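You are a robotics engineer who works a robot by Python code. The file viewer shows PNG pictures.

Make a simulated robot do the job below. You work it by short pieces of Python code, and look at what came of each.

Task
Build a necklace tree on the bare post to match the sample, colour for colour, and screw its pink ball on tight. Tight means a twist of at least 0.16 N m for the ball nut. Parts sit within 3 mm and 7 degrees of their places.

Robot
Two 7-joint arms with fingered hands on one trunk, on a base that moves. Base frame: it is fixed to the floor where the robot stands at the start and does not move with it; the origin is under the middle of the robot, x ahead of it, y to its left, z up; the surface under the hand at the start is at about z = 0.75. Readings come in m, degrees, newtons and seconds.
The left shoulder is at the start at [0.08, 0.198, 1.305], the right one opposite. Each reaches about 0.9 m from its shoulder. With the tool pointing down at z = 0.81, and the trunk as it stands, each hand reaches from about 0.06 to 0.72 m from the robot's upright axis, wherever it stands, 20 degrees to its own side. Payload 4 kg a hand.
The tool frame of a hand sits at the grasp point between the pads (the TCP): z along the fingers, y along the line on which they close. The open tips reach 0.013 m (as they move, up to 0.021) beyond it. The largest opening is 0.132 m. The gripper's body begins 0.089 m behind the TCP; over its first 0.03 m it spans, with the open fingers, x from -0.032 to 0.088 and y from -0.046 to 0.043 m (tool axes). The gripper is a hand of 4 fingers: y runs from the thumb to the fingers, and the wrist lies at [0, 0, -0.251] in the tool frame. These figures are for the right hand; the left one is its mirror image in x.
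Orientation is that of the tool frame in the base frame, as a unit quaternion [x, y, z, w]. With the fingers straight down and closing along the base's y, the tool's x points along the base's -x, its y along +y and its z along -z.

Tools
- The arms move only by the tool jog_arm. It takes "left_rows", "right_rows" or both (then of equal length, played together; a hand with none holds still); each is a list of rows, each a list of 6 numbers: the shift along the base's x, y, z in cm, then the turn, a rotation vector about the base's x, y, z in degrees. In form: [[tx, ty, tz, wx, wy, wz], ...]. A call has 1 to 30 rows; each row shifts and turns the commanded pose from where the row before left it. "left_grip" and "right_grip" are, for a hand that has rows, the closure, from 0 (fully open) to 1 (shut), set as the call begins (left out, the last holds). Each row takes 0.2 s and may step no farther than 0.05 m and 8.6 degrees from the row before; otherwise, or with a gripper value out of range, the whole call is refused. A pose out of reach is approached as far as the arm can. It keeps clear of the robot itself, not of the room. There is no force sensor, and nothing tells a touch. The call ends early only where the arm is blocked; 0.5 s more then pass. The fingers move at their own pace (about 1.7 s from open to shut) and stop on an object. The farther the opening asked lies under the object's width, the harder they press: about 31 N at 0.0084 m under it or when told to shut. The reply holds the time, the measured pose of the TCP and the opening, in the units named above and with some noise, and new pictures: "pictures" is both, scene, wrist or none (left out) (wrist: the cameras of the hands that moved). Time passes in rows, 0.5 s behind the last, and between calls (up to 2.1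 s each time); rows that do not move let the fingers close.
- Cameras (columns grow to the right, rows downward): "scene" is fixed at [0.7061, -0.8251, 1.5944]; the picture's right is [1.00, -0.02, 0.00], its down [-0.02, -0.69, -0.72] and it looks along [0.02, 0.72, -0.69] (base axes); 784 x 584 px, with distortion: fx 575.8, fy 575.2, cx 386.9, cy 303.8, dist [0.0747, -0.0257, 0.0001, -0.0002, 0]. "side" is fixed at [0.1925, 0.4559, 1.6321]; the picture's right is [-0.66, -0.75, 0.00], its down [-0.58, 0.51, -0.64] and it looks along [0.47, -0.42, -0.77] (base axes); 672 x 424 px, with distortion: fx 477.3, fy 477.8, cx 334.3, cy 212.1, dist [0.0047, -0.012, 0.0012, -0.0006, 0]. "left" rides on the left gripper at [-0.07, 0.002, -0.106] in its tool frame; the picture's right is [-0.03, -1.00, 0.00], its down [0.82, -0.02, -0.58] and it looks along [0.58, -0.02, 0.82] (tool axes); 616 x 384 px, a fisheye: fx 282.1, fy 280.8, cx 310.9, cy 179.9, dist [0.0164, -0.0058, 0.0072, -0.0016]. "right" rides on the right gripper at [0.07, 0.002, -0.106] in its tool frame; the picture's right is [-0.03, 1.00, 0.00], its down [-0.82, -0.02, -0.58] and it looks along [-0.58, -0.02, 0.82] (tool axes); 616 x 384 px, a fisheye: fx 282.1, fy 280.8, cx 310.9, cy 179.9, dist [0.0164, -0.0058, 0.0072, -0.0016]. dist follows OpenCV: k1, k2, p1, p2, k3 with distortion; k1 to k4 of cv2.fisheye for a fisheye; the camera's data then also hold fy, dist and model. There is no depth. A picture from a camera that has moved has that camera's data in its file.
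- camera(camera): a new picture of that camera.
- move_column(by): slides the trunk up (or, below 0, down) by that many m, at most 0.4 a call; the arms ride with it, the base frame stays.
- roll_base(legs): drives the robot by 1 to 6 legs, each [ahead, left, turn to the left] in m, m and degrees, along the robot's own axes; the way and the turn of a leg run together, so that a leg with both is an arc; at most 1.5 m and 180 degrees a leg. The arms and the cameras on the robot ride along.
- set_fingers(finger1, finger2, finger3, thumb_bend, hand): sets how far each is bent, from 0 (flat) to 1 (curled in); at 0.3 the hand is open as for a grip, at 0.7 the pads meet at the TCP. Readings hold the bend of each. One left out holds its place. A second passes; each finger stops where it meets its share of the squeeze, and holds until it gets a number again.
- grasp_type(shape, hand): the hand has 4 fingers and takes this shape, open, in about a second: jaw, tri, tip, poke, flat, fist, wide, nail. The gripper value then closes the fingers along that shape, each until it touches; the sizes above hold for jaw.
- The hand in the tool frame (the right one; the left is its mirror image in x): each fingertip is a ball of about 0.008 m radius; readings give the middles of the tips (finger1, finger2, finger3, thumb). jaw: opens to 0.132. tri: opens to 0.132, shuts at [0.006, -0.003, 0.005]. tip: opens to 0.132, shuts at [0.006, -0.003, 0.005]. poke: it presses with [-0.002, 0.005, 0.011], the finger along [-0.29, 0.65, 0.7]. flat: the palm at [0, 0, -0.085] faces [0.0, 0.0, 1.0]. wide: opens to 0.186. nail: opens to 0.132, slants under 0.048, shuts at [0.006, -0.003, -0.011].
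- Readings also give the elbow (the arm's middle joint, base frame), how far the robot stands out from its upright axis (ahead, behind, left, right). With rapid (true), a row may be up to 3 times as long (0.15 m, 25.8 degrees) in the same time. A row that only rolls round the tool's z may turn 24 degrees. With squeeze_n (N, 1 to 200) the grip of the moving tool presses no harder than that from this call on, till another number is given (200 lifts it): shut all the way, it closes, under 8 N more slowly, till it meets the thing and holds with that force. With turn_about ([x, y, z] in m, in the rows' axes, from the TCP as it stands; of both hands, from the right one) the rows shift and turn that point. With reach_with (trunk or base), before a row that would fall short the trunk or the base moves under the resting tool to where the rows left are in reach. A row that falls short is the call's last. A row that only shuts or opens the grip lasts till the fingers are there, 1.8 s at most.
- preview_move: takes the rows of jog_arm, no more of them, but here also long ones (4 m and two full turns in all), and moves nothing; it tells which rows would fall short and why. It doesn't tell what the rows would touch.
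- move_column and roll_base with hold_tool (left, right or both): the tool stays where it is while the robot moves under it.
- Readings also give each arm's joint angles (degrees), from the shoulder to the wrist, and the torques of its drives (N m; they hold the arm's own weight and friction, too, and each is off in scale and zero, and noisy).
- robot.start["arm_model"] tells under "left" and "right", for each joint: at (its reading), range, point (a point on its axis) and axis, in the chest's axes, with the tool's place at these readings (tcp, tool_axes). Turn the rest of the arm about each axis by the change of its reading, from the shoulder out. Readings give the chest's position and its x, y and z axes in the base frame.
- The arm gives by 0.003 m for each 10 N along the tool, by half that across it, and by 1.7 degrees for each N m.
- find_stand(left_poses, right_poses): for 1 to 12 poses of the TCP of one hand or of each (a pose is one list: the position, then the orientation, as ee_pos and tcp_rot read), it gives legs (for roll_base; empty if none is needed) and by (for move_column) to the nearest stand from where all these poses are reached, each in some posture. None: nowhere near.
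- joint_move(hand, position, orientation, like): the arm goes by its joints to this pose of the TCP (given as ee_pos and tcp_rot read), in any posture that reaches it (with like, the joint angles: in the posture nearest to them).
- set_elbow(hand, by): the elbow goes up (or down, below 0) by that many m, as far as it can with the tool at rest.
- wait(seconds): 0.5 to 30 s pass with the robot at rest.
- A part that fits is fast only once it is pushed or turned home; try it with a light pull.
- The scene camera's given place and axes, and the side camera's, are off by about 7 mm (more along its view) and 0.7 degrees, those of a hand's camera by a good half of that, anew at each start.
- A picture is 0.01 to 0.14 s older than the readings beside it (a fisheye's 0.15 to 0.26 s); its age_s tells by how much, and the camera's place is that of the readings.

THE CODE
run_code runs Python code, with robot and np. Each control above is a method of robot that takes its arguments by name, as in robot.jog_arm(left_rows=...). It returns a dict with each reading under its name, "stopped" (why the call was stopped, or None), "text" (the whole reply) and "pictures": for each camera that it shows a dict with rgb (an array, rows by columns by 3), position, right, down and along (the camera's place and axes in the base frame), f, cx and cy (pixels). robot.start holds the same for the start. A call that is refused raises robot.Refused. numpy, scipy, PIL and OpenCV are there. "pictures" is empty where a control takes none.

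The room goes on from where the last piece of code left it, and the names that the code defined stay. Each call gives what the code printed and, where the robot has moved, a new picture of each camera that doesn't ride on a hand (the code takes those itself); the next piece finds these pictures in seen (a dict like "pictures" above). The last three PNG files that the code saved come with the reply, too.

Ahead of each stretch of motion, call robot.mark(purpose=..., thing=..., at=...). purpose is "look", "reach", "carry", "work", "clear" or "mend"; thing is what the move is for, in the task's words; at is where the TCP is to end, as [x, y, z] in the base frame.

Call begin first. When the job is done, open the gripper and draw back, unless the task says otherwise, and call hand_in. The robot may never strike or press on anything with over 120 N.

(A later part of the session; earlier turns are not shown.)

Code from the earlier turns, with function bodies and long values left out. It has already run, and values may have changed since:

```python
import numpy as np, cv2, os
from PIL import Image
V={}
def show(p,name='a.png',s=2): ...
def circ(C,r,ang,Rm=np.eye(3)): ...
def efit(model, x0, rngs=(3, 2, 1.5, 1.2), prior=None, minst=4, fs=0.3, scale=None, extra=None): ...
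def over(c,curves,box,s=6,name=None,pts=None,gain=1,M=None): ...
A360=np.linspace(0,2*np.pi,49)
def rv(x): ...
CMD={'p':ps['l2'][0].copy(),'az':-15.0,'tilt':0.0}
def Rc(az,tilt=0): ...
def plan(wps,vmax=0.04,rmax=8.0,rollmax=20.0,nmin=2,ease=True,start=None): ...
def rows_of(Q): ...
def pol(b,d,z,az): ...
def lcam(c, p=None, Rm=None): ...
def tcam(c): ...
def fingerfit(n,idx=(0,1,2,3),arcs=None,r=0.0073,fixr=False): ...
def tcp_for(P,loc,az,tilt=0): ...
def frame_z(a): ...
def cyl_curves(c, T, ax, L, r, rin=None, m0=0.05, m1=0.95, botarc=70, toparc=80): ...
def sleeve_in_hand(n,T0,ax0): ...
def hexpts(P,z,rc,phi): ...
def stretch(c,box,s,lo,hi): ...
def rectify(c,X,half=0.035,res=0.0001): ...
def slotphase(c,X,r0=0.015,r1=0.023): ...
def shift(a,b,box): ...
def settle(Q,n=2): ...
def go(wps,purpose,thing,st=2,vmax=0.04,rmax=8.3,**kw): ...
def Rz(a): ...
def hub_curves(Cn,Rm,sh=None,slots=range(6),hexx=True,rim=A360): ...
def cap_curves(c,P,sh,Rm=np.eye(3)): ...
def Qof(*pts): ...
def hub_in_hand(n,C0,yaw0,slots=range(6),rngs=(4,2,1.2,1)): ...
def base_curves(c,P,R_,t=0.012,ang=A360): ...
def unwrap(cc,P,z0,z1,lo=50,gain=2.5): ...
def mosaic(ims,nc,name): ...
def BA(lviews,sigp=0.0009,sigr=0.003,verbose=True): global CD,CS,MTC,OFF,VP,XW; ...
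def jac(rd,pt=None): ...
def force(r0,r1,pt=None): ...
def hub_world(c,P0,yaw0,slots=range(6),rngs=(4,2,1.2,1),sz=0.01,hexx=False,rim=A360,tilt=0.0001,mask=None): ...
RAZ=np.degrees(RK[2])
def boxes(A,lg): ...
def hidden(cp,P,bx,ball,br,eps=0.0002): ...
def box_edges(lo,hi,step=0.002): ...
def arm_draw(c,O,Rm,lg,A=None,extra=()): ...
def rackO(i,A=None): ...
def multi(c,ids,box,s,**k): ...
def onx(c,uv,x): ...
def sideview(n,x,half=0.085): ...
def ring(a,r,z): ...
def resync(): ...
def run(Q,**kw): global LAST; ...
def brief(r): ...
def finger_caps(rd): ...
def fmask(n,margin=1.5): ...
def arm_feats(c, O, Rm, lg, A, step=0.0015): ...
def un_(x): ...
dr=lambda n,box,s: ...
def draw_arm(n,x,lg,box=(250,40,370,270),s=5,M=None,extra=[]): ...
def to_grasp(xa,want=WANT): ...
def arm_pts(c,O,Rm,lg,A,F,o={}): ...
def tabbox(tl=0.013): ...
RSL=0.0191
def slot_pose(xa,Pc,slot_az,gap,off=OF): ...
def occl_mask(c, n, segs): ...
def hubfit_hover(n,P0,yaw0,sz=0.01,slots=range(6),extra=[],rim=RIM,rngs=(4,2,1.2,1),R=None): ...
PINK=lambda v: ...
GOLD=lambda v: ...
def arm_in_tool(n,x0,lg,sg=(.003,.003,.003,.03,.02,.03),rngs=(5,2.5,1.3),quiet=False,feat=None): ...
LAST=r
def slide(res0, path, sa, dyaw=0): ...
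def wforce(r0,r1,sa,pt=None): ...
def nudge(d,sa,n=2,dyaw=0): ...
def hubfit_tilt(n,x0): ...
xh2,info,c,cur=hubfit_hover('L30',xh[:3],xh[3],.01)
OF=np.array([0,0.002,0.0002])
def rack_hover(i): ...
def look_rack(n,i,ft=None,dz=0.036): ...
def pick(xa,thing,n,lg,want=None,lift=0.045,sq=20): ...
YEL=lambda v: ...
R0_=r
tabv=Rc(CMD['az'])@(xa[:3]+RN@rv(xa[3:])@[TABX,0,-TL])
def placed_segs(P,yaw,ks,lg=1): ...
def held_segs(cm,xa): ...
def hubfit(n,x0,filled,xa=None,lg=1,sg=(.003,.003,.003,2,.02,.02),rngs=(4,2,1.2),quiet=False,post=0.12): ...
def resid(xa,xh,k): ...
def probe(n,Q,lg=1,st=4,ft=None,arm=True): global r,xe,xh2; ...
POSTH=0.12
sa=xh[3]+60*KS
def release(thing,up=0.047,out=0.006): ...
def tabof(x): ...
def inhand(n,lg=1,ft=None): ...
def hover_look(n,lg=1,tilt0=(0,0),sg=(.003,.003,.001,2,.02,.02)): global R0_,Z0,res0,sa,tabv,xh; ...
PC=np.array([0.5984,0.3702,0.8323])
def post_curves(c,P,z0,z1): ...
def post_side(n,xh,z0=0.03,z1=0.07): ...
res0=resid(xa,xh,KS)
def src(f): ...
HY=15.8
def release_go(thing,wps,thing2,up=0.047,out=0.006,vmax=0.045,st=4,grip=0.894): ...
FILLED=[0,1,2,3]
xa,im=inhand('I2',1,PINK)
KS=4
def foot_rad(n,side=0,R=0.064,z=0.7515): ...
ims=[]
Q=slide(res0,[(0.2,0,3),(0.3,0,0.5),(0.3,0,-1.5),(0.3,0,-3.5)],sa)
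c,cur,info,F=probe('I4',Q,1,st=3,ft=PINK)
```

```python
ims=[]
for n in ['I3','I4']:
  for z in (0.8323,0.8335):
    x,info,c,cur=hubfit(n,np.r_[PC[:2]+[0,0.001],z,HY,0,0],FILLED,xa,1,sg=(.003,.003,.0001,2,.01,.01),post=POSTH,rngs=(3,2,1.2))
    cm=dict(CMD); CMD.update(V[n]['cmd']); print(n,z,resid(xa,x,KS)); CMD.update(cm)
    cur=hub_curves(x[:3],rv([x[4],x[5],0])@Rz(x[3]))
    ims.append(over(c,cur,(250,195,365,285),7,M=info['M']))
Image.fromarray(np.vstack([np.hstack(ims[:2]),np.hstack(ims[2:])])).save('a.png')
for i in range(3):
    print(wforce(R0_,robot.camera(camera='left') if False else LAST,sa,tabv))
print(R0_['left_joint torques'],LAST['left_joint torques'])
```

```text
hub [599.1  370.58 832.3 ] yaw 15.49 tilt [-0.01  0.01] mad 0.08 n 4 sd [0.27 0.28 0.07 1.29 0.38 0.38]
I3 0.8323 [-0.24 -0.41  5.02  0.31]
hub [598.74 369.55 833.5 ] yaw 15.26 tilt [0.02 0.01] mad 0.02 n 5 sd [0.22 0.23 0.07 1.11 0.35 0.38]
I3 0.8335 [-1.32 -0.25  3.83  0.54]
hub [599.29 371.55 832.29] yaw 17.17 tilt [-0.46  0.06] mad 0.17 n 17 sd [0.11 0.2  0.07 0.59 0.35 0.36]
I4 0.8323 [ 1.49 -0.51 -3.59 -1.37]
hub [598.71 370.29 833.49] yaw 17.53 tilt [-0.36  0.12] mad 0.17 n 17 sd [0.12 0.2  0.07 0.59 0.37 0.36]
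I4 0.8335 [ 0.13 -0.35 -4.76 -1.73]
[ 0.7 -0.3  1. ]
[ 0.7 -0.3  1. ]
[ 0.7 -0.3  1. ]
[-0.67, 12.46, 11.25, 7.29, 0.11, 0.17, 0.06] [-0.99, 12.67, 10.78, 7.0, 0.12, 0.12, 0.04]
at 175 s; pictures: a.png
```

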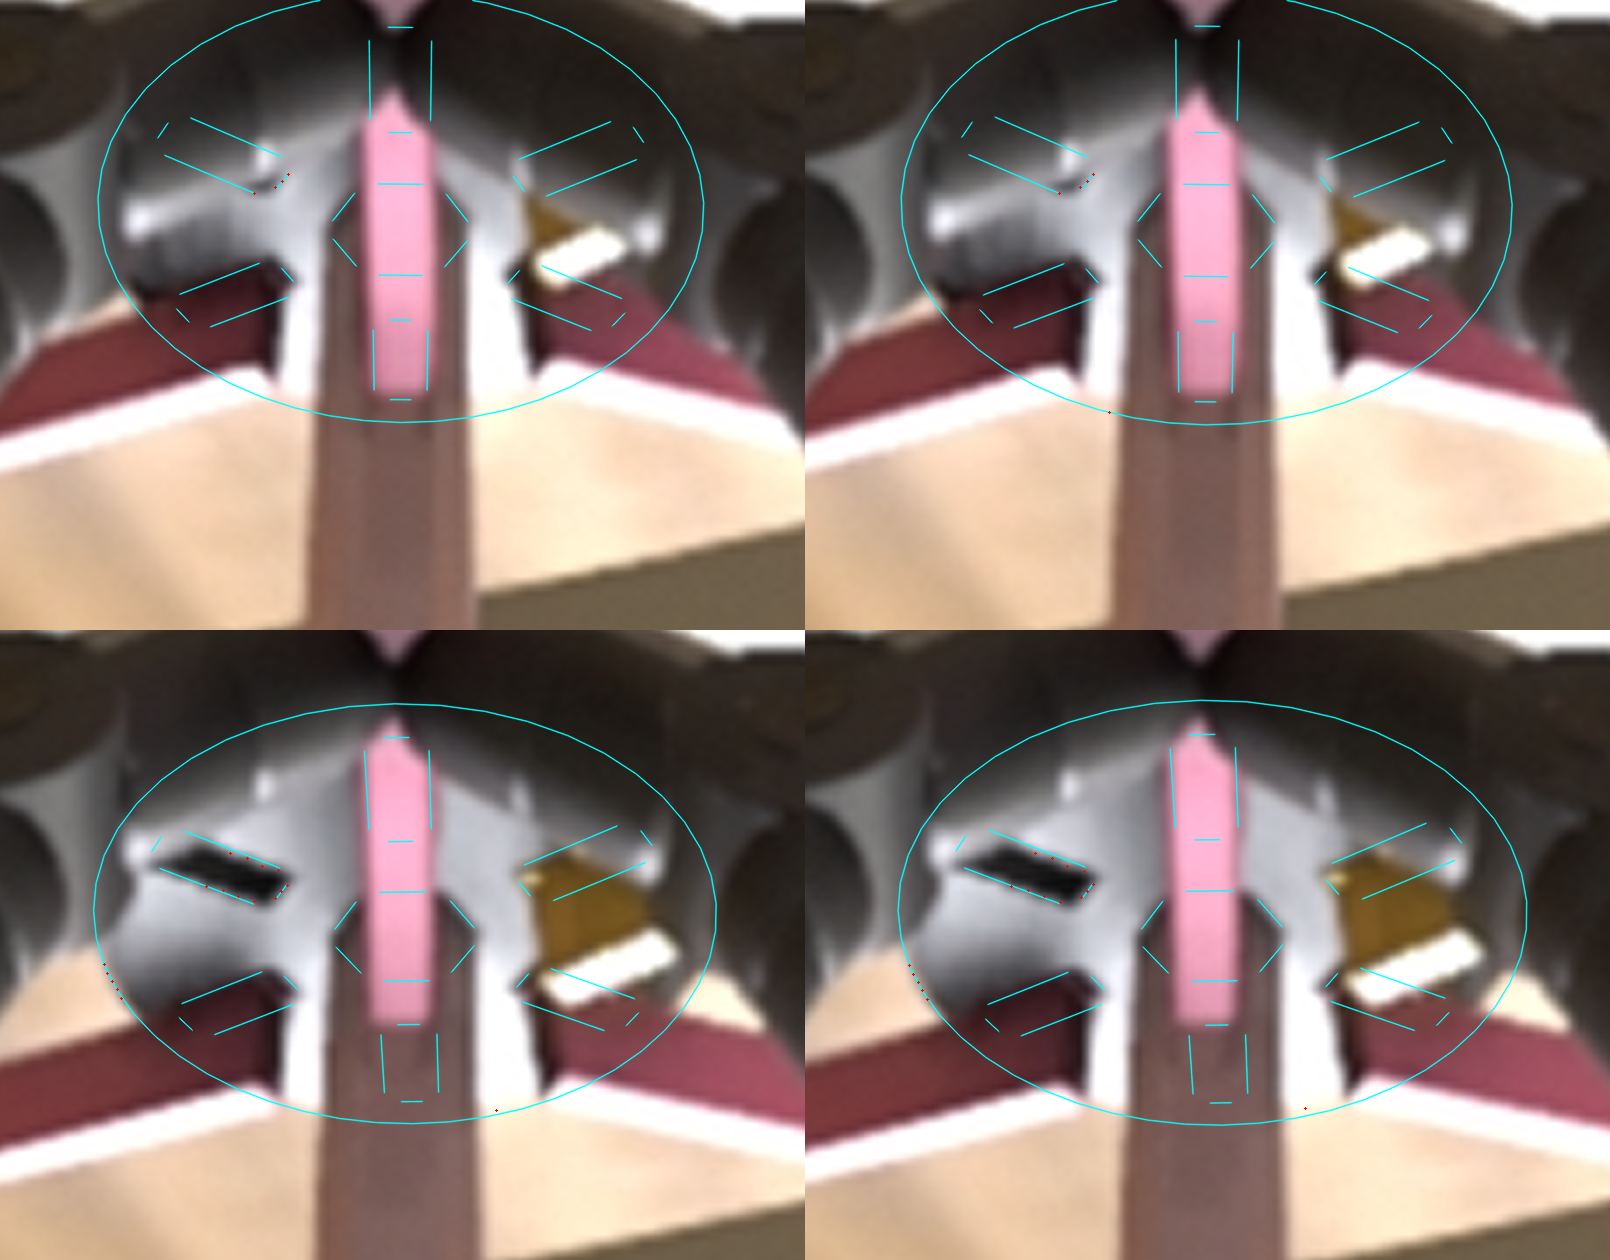

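```python
xh=x
Q=slide(np.zeros(3),[(0,0.1,-1.5),(0,0.1,-4.5),(0,0.1,-8),(0,0.1,-10.6)],sa)
c,cur,info,F=probe('I5',Q,1,st=3,ft=PINK)
over(c,cur,(250,195,365,295),8,name='a.png',M=info['M']); post_side('I5',xh2)
```

```text
t 176.5  cmd [0.5835 0.3038 0.8465] az 254.4 err [-2.   3.4  0.4] [-0.09 -0.07 -0.09] w 0.0014 q [78, -2, 45, 64, 128, 137, 49]
force [0.6 0.1 1. ] dz read -0.6
I5 root [53.97 -2.3  13.79] rpy [-1.34  1.12  1.7 ] tab [48.16 -2.48 29.1 ] mad 0.13 n 119
hub [599.86 371.96 830.25] yaw 15.91 tilt [-0.8   0.67] mad 0.11 n 33 sd [0.21 0.44 0.29 0.32 0.5  0.3 ]
res [  2.04  -0.41 -12.31  -0.11]
post minus hub (radial, side) mm [ 4.2  -0.22] n 31
at 177 s; pictures: scene, side, a.png
```

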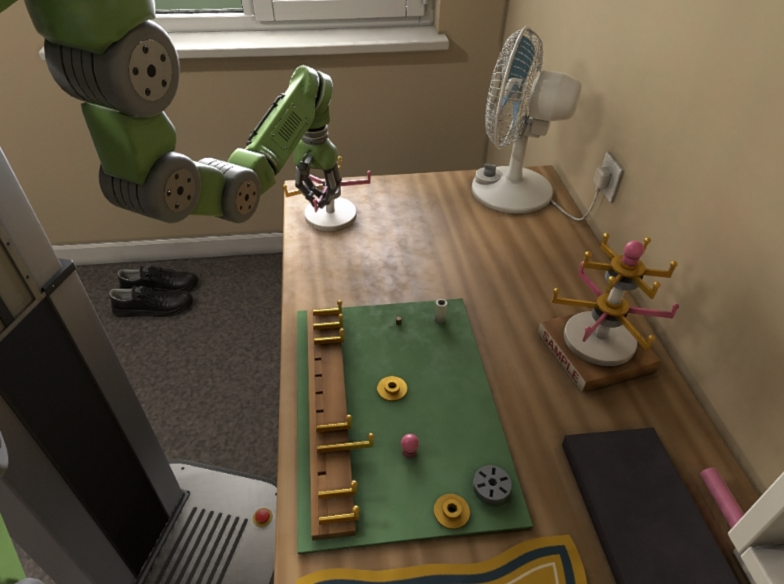

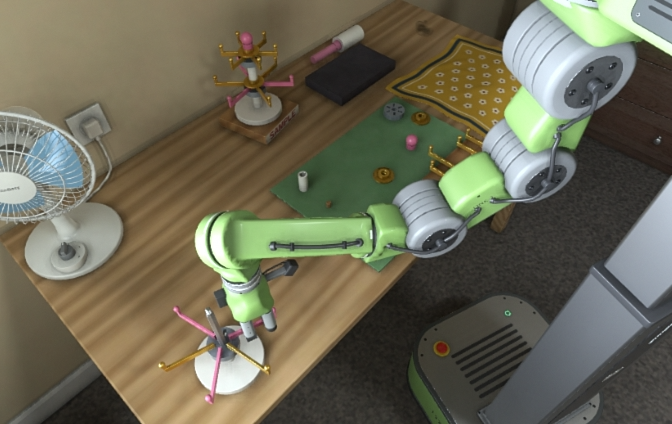

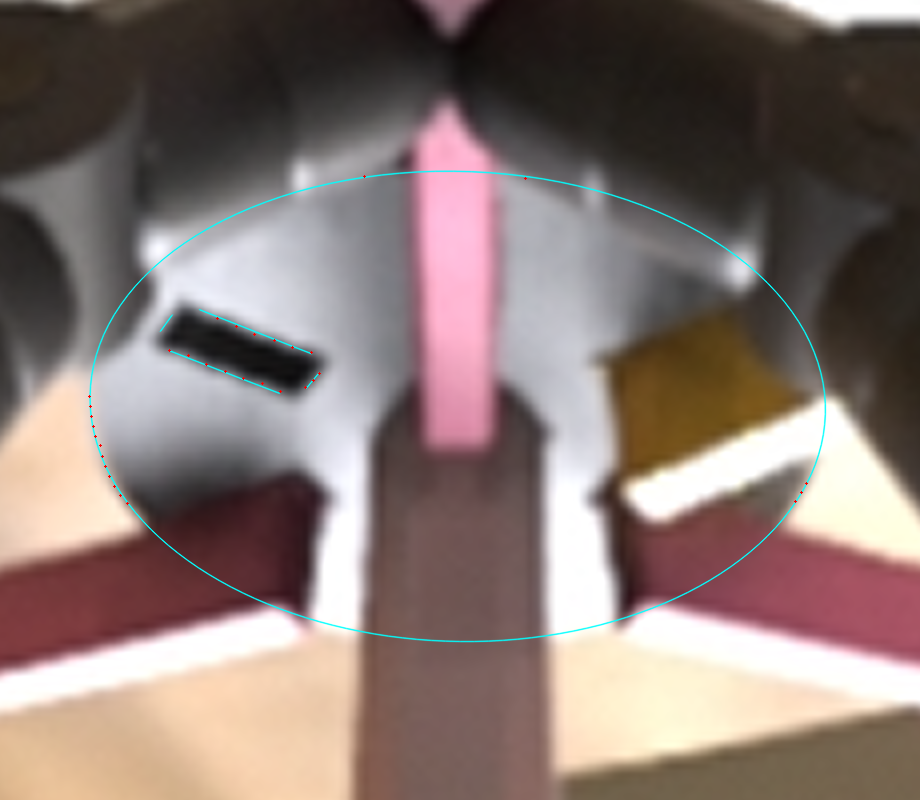

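```python
r=release_go('pink long arm',[(0.615,0.19,0.9,205),(0.715,0.03,0.89,135),(0.735,-0.15,0.88,65),(0.70,-0.275,0.858,15),(0.666,-0.31,0.838,4.8),(*rack_hover(8),RAZ-0.3)],'gold long arm')
FILLED=[0,1,2,3,4]
show(V['rel'],'b.png',1.5)
xa,info=look_rack('J1',8,ft=None); 
Image.fromarray(draw_arm('J1',xa,1,(265,55,345,245),5,info['M'])).save('a.png')
```

```text
t 179.2  cmd [0.5819 0.298  0.8935] az 254.4 err [-1.   2.4  1. ] [ 0.07 -0.09 -0.09] w 0.0144 q [78, -6, 56, 62, 120, 148, 41]
37 rows t 186.3  cmd [ 0.7025 -0.2696  0.8595] az 16.8 err [-0.7  2.2 -0. ] [0.34 0.05 0.22] w 0.0144 q [-15, -33, 83, 52, 134, 128, -89]
t 187.8  cmd [ 0.661  -0.316   0.8259] az 4.8 err [ 0.4  2.2 -0.2] [0.45 0.25 0.12] w 0.0144 q [-25, -33, 78, 54, 138, 122, -87]
J1 root [52.52 -0.09 49.29] rpy [-1.07  0.14 -0.4 ] tab [46.46 -0.41 64.5 ] mad 0.30 n 142
at 188 s; pictures: scene, side, b.png, a.png
```

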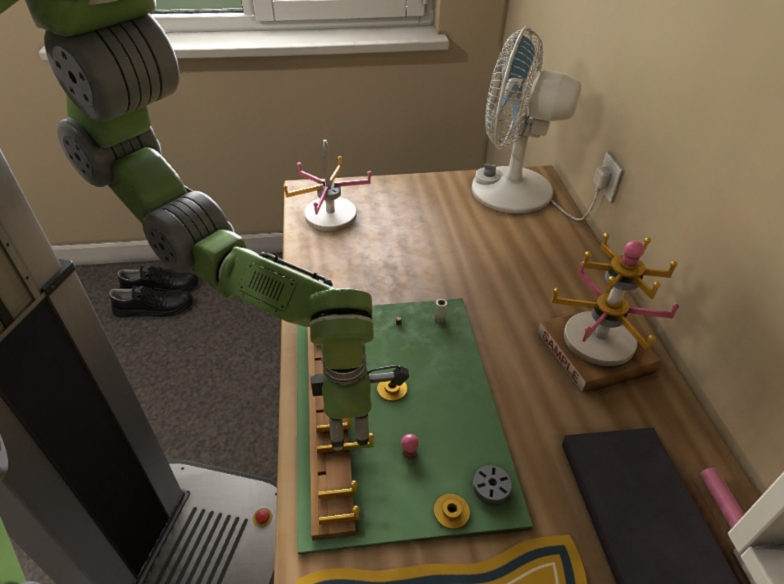

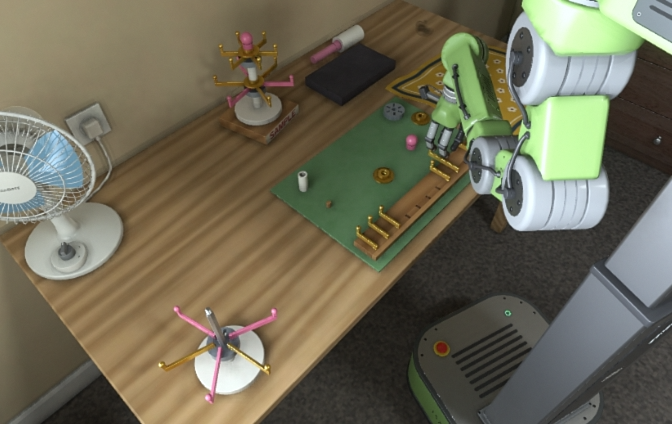

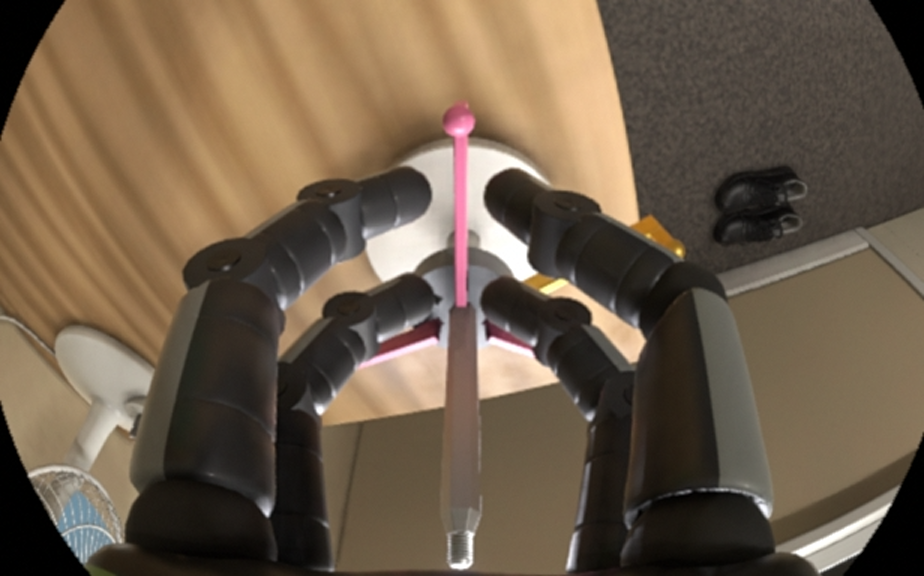

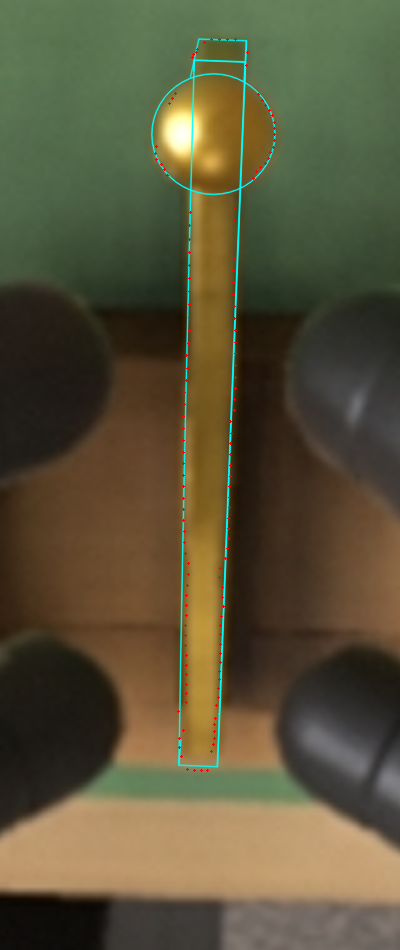

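```python
xa[1]+=0.0003; xa[5]=0
p=pick(xa,'gold long arm','J2',1)
xa,im=inhand('J2',1,None); Image.fromarray(im).save('a.png')
slot_pose.__defaults__=(OF,)
KS=5
w=slot_pose(xa,PC,HY+60*KS,0.005); print(w)
wps=[(0.685,-0.29,0.858,12),(0.735,-0.15,0.88,70),(0.735,0.03,0.89,160),(0.715,0.19,0.9,255),(*ring(312,0.10,0.897),305),(*ring(316,0.069,0.879),w[3]),w]
Q=plan(wps,vmax=0.045,rmax=8.5,rollmax=8.5); print(len(Q)); print(robot.preview_move(left_rows=rows_of(np.vstack([Q[:-1:2],Q[-1:]])))['text'])
```

```text
7 rows t 189.3  cmd [ 0.6615 -0.3158  0.7902] az 4.8 err [-0.6  3.2 -0.2] [0.45 0.25 0.12] w 0.0144 q [-25, -31, 72, 53, 141, 116, -84]
t 190.6  cmd [ 0.6615 -0.3158  0.7902] az 4.8 err [-0.6  3.3 -0.3] [0.45 0.25 0.12] w 0.0003 q [-25, -31, 72, 53, 141, 116, -84]
8 rows t 192.4  cmd [ 0.6615 -0.3158  0.8352] az 4.8 err [-0.6  2.6  1.5] [0.45 0.13 0.12] w 0.0004 q [-25, -34, 79, 54, 136, 124, -89]
[[-0.0173, 0.008, 0.0049], [0.0177, 0.0072, 0.005], [0.0178, -0.0083, 0.0042], [-0.0184, -0.0066, 0.0053]]
J2 root [56.62 -1.75 15.98] rpy [0.62 2.48 2.04] tab [51.19 -1.38 31.42] mad 0.23 n 111
(np.float64(0.6484926993346883), np.float64(0.31886478536771357), np.float64(0.8685245733845962), np.float64(313.75582036169635))
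40
every row is in reach
left fingertips at the last pose, as now bent (base frame): [[0.666, 0.314, 0.864], [0.641, 0.34, 0.864], [0.63, 0.329, 0.865], [0.656, 0.305, 0.864]]
at 192 s; pictures: scene, side, a.png
```

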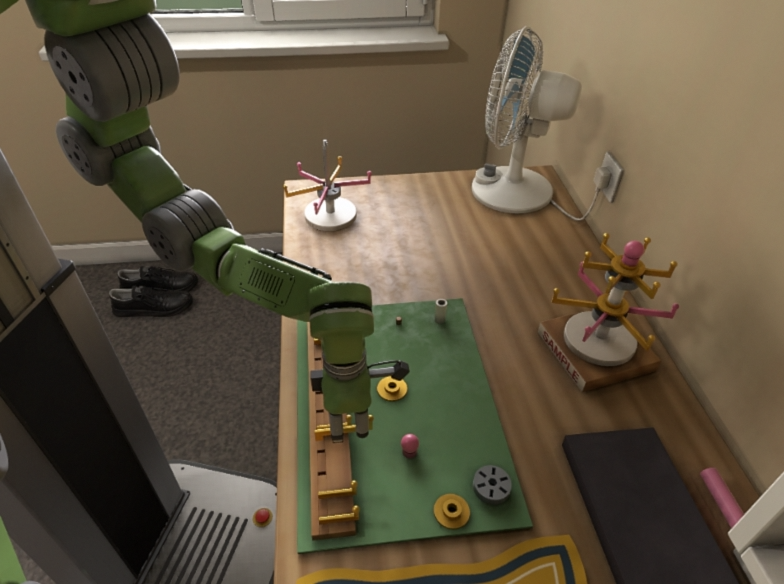

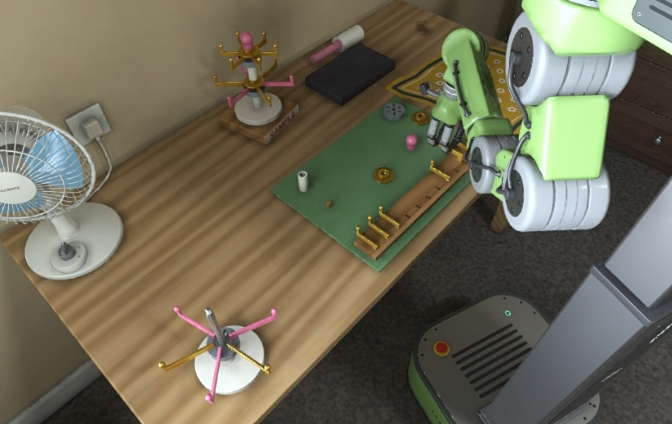

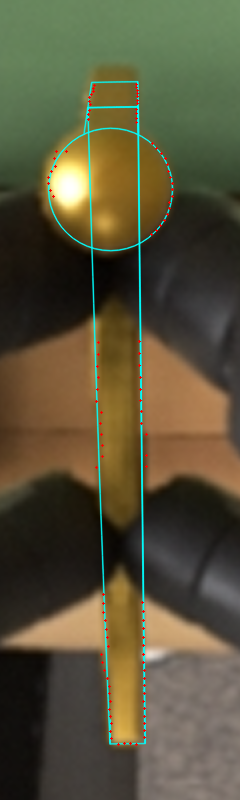

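```python
GOLD=lambda v:(v[...,0]-v[...,2])*1.0
GOLD2=lambda v:(v[...,0]-v[...,1])*2.0
ims=[]
for ft in (None,GOLD,GOLD2):
    x,info=arm_in_tool('J2',[0.053,-0.0017,0.013,0,0.01,0.03],1,sg=(.001,.001,.001,.02,.01,.02),rngs=(2,1.3),feat=ft)
    ims.append(draw_arm('J2',x,1,(275,65,335,265),5,info['M']))
x,info=arm_in_tool('I2',[0.053,-0.0017,0.013,0,0.01,0.03],1,sg=(.001,.001,.001,.02,.01,.02),rngs=(2,1.3),feat=None); ims.append(draw_arm('I2',x,1,(275,65,335,265),5,info['M']))
Image.fromarray(np.hstack(ims)).save('a.png')
```

```text
J2 root [53.51 -1.69 13.67] rpy [0.47 0.46 2.1 ] tab [47.54 -1.34 28.92] mad 0.17 n 106
J2 root [54.83 -1.7  14.59] rpy [0.46 1.38 2.12] tab [49.11 -1.36 29.93] mad 0.20 n 84
J2 root [53.56 -1.39 13.62] rpy [0.37 0.53 1.85] tab [47.61 -1.1  28.87] mad 0.19 n 104
I2 root [52.44 -2.   12.85] rpy [-1.09  0.36  1.51] tab [46.43 -2.12 28.09] mad 0.14 n 114
at 192 s; pictures: a.png
```

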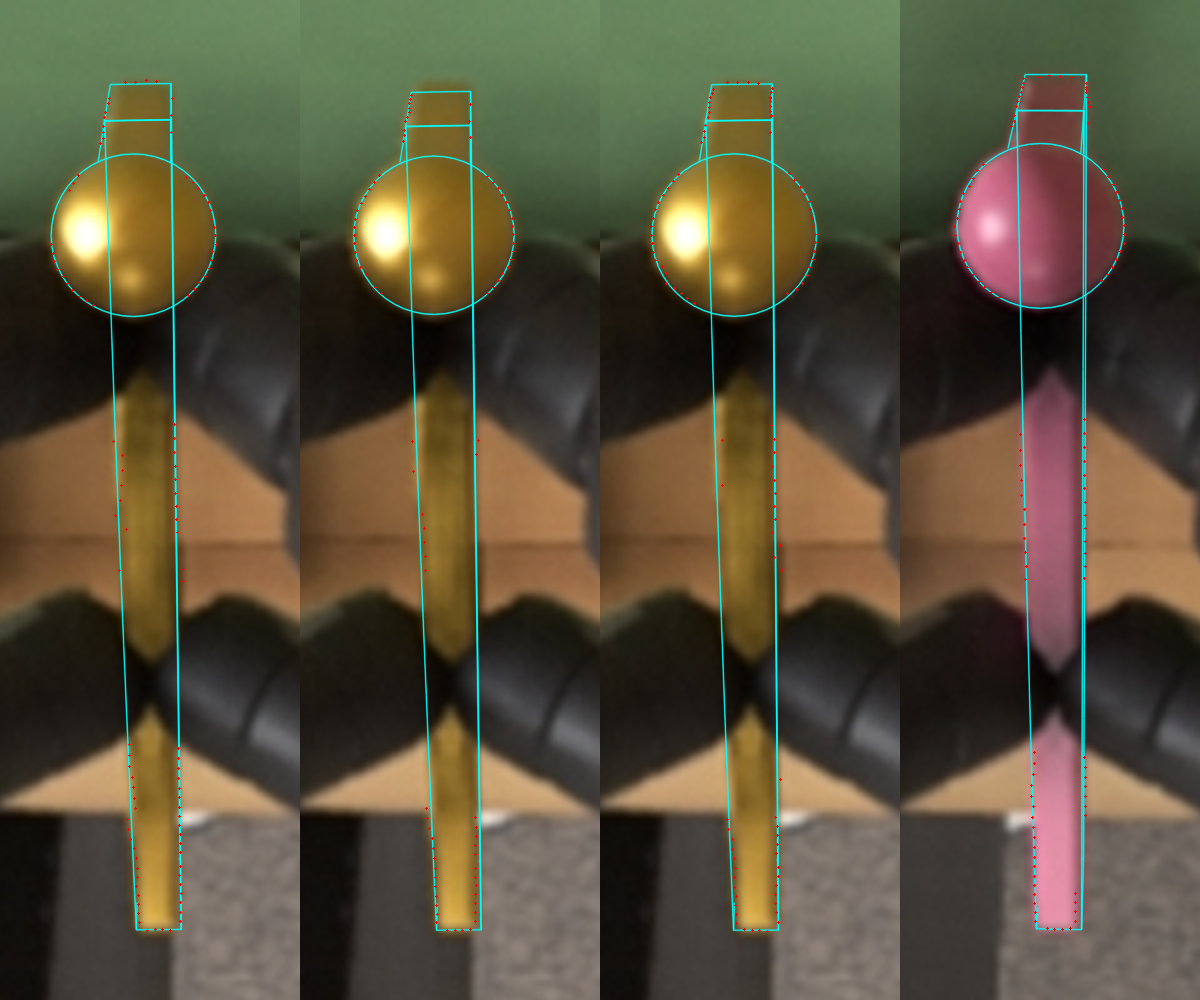

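```python
xa=np.array([0.0535,-0.00155,0.01365,*np.radians([0.4,0.5,2.0])])
w=slot_pose(xa,PC,HY+60*KS,0.005); print(w)
wps=[(0.685,-0.29,0.858,12),(0.735,-0.15,0.88,70),(0.735,0.03,0.89,160),(0.715,0.19,0.9,255),(*ring(312,0.10,0.897),305),(*ring(315,0.069,0.879),w[3]),w]
r=go(wps,'carry','gold long arm',st=4,vmax=0.045,rmax=8.5)
Image.fromarray(hover_look('J3',1)).save('a.png'); post_side('J3',xh); x,info,im=foot_rad('J3'); print(x*1e3,info['n'])
```

```text
(np.float64(0.6458864240032776), np.float64(0.321426328341405), np.float64(0.8660015283596223), np.float64(313.8))
43 rows t 199.3  cmd [0.7171 0.1795 0.8999] az 249.3 err [ 0.6  2.4 -0.5] [-0.28 -0.2   0.15] w 0.0004 q [54, -7, 58, 63, 118, 151, 58]
t 202.0  cmd [0.6459 0.3214 0.866 ] az 313.8 err [-1.5  3.8 -0.1] [ 0.47 -0.07  0.04] w 0.0004 q [73, 15, 28, 67, 125, 142, 111]
hub [598.4 370.2 832.3] yaw 15.80 tilt [ 0. -0.] mad 9.00 n 0 sd [2.   2.   0.67 1.33 0.76 0.76]
res [-0. -0.  5.  0.]
post minus hub (radial, side) mm [-1.37  0.7 ] n 32
[-2.5513  0.4993] 27
at 202 s; pictures: scene, side, a.png
```

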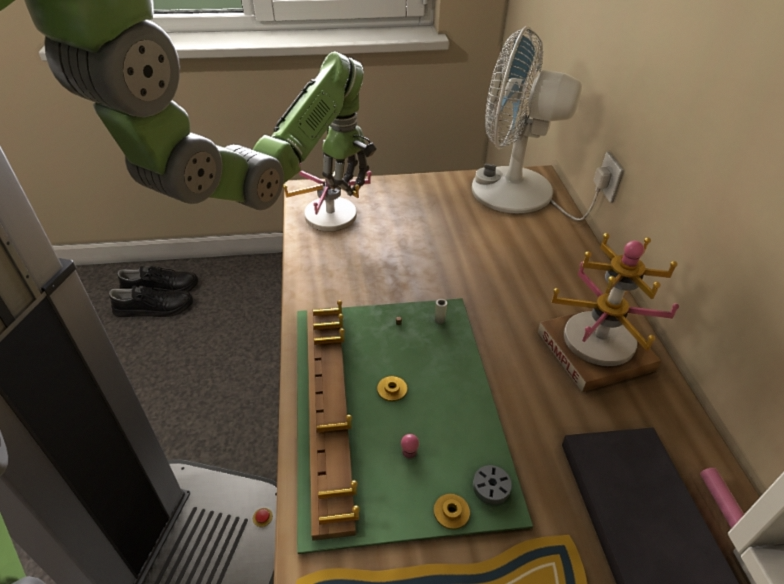

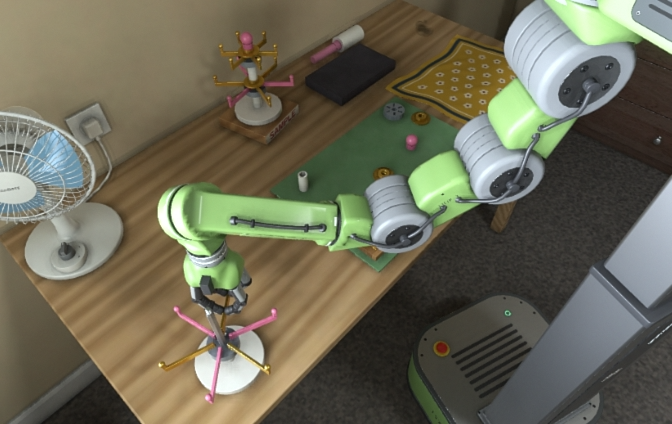

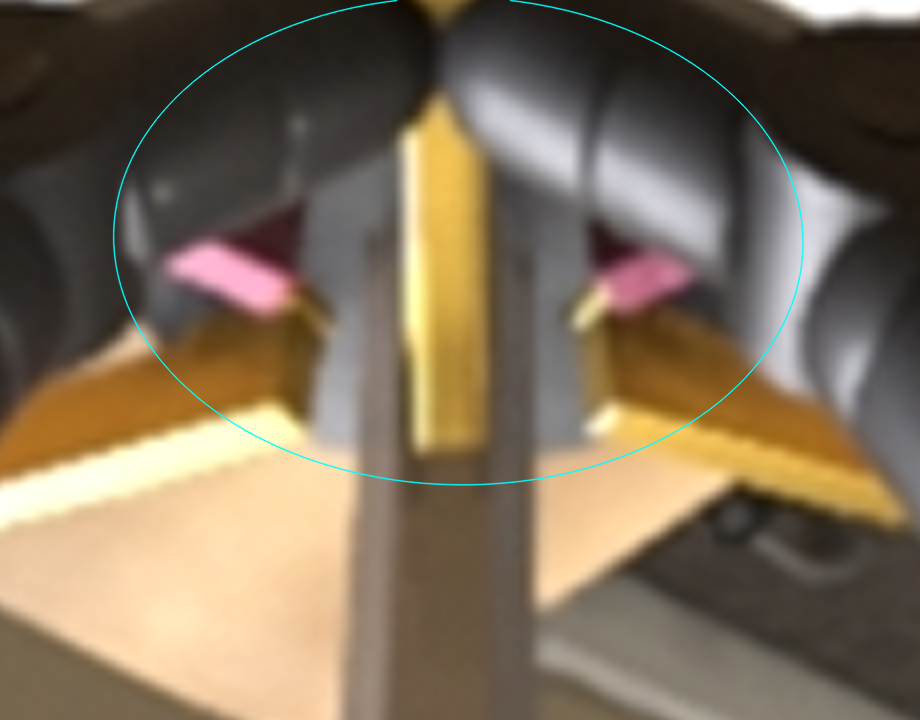

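```python
ims=[]
for n in ['I3','J3']:
    cm=V[n]['cmd']; c=lcam(V[n],cm['p']+OF,Rc(cm['az'])); Z=Rz(cm['az'])
    cur=hub_curves(PC,Rz(HY))+[circ([PC[0],PC[1],0.7515],0.064,A360),circ([PC[0],PC[1],0.767],0.064,A360),circ([PC[0],PC[1],0.8143],0.029,A360)]+post_curves(c,PC,0.84,0.93)
    ims.append(over(c,cur,(240,80,380,330),6,gain=1.2))
    print(V[n]['read']['left_ee_pos']-cm['p']-OF)
Image.fromarray(np.hstack(ims)).save('a.png')
```

```text
[-0.0009  0.0002  0.0008]
[-0.0015  0.0018 -0.0003]
at 202 s; pictures: a.png
```

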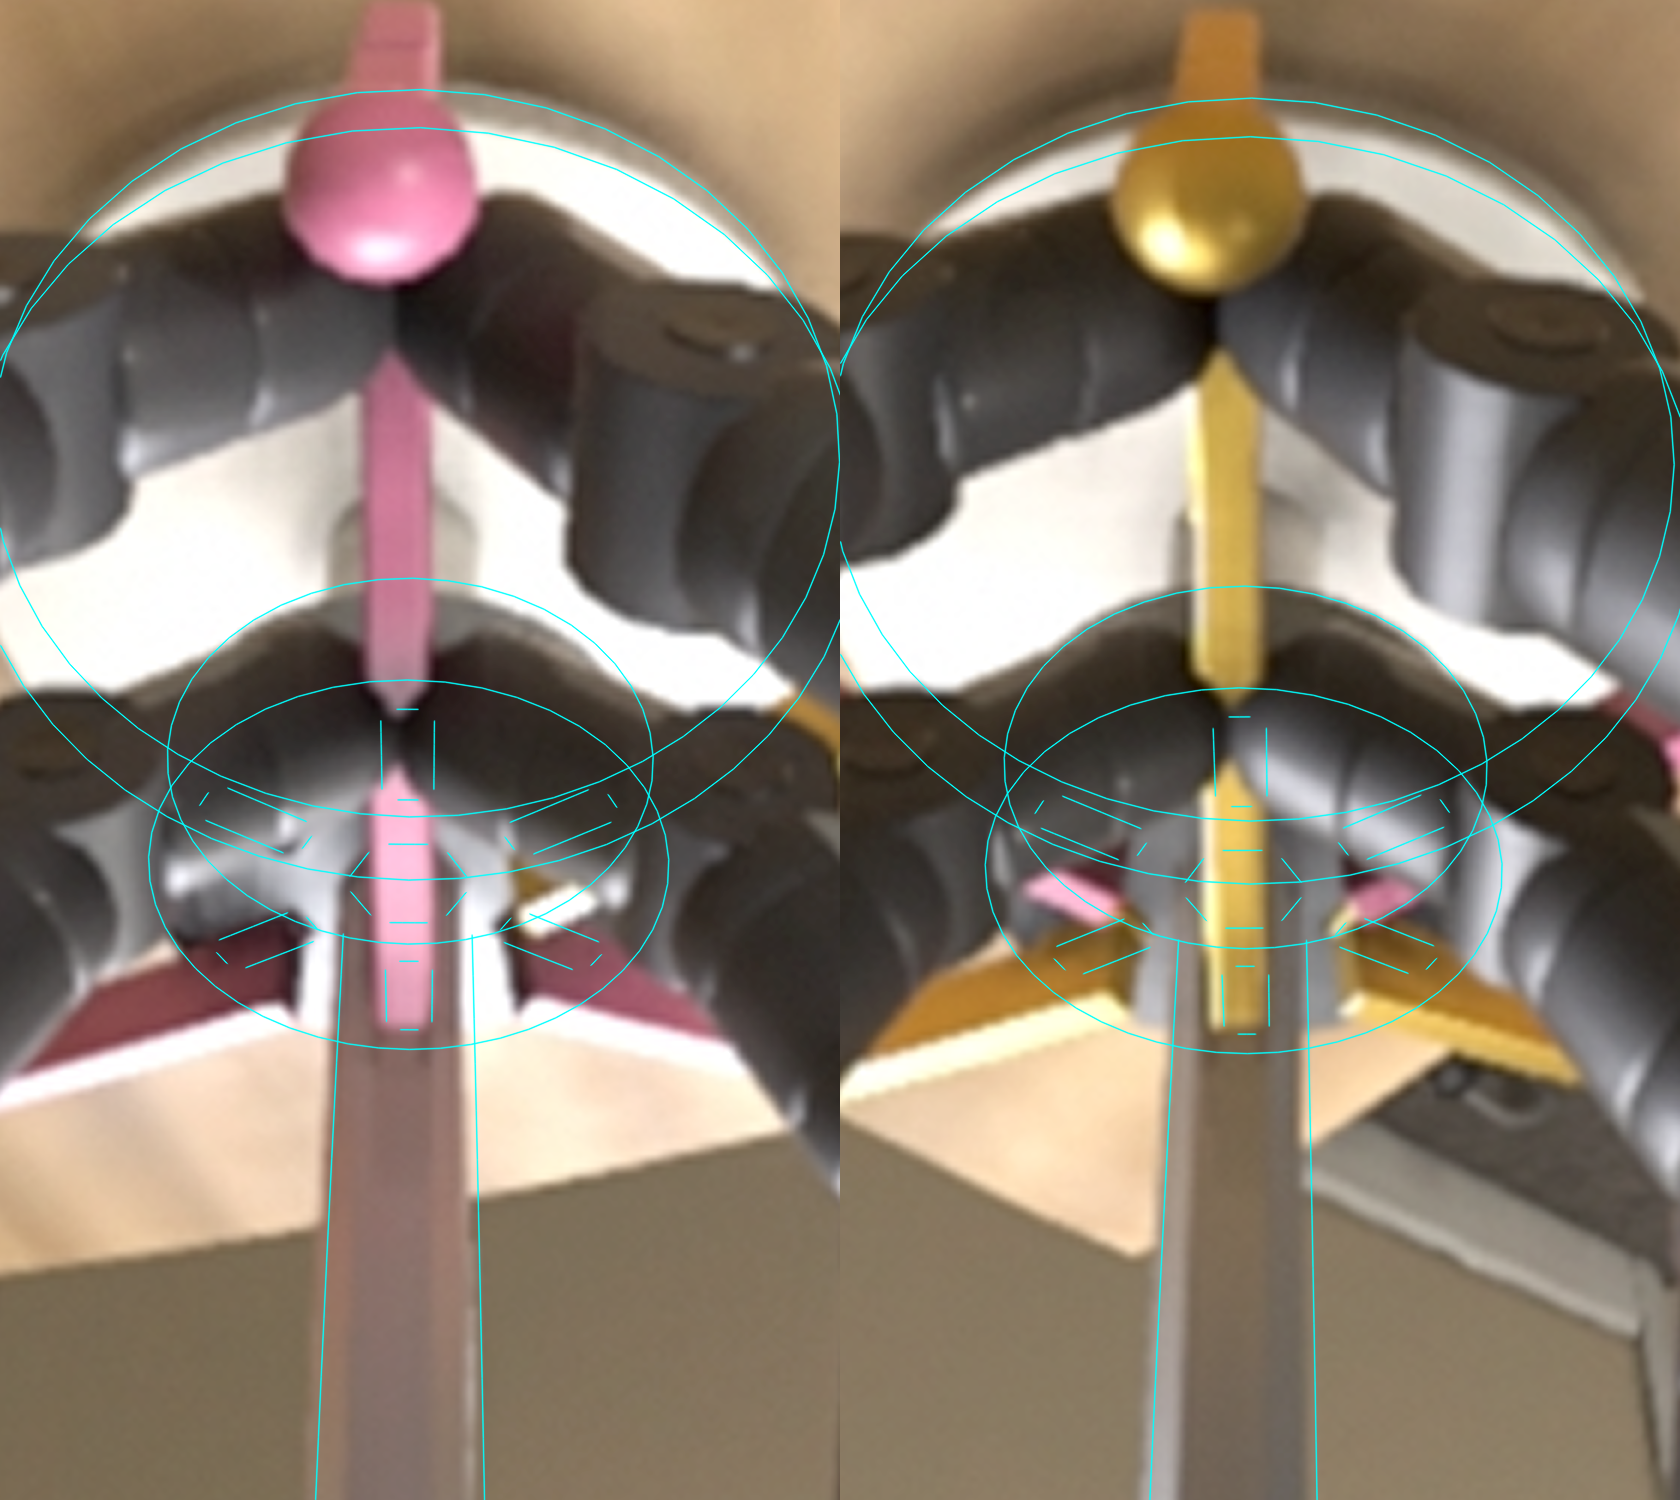

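```python
res0[0]=-0.5; res0[1]=-0.65
robot.mark(purpose='carry',thing='gold long arm',at=(CMD['p']+[0,0,-0.0195]).round(4).tolist())
Q=slide(res0,[(0.2,0,3),(0.3,0,0.5),(0.3,0,-1.5),(0.3,0,-3.5)],sa)
c,cur,info,F=probe('J4',Q,1,st=3,ft=None)
post_side('J4',np.r_[PC,HY,0,0])
Image.fromarray(np.hstack([over(V[n],[],(250,185,365,285),7) for n in ('I4','J4')])).save('a.png')
```

```text
t 203.5  cmd [0.6469 0.3213 0.8575] az 313.8 err [-1.1  3.4 -0. ] [ 0.47 -0.07  0.04] w 0.0004 q [72, 15, 26, 67, 126, 139, 113]
force [-0.1 -0.3  0.6] dz read 0.1
J4 root [53.62 -1.49 13.69] rpy [-0.03  0.47  1.8 ] tab [47.65 -1.31 28.94] mad 0.20 n 125
hub [599.28 369.79 831.98] yaw 15.80 tilt [-0.28  0.06] mad 0.07 n 6 sd [0.93 1.23 1.15 1.33 0.68 0.72]
res [-0.11  0.33 -3.23  0.  ]
post minus hub (radial, side) mm [-2.67  0.37] n 31
at 204 s; pictures: scene, side, a.png
```

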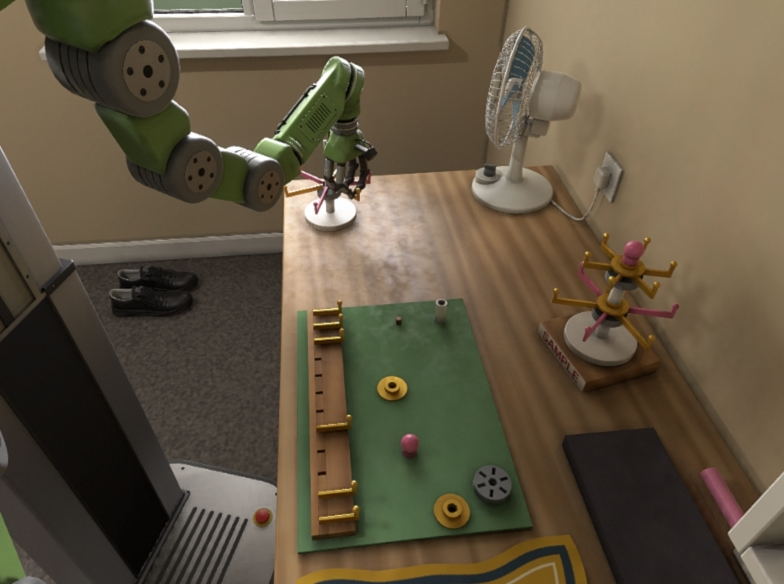

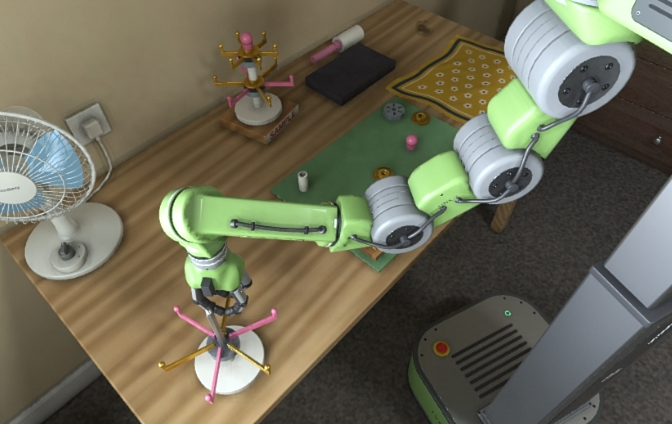

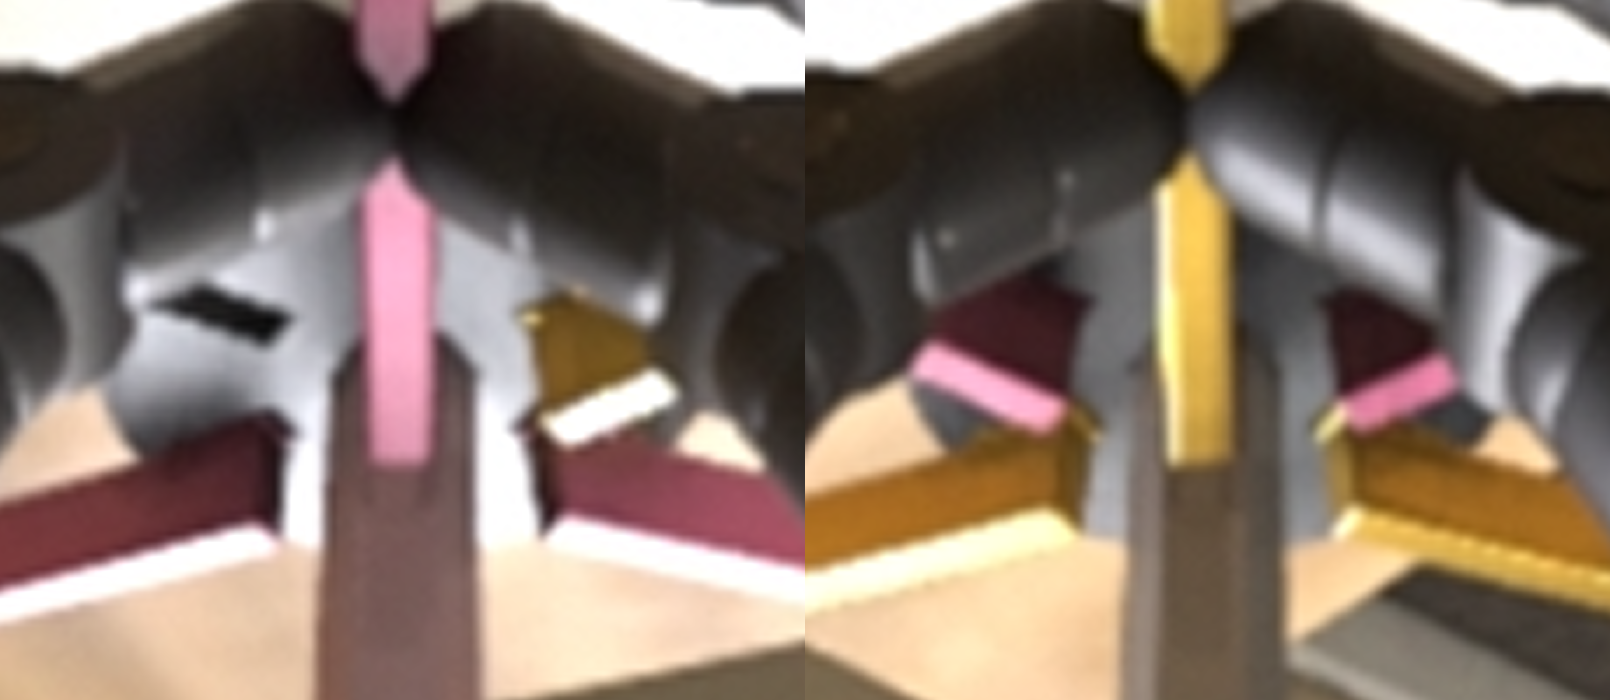

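```python
Q=slide(np.zeros(3),[(0.1,0,-1.5),(0.1,0,-4.5),(0.1,0,-8),(0.1,0,-10.7)],sa)
c,cur,info,F=probe('J5',Q,1,st=3,ft=None)
Image.fromarray(np.hstack([over(V[n],[],(250,185,365,295),7) for n in ('I5','J5')])).save('a.png')
```

```text
t 205.0  cmd [0.647  0.3213 0.8468] az 313.8 err [-0.4  3.4  0.1] [ 0.47 -0.07  0.04] w 0.0005 q [72, 16, 25, 68, 128, 137, 115]
force [ 0.  -0.   0.5] dz read 0.2
J5 root [53.64 -1.47 13.99] rpy [-0.25  0.38  1.76] tab [47.64 -1.35 29.23] mad 0.14 n 122
hub [598.81 370.57 830.78] yaw 15.80 tilt [-0.05 -0.24] mad 0.06 n 8 sd [0.52 0.56 0.47 1.33 0.72 0.68]
res [  0.87   0.1  -12.75  -0.  ]
at 205 s; pictures: scene, side, a.png
```

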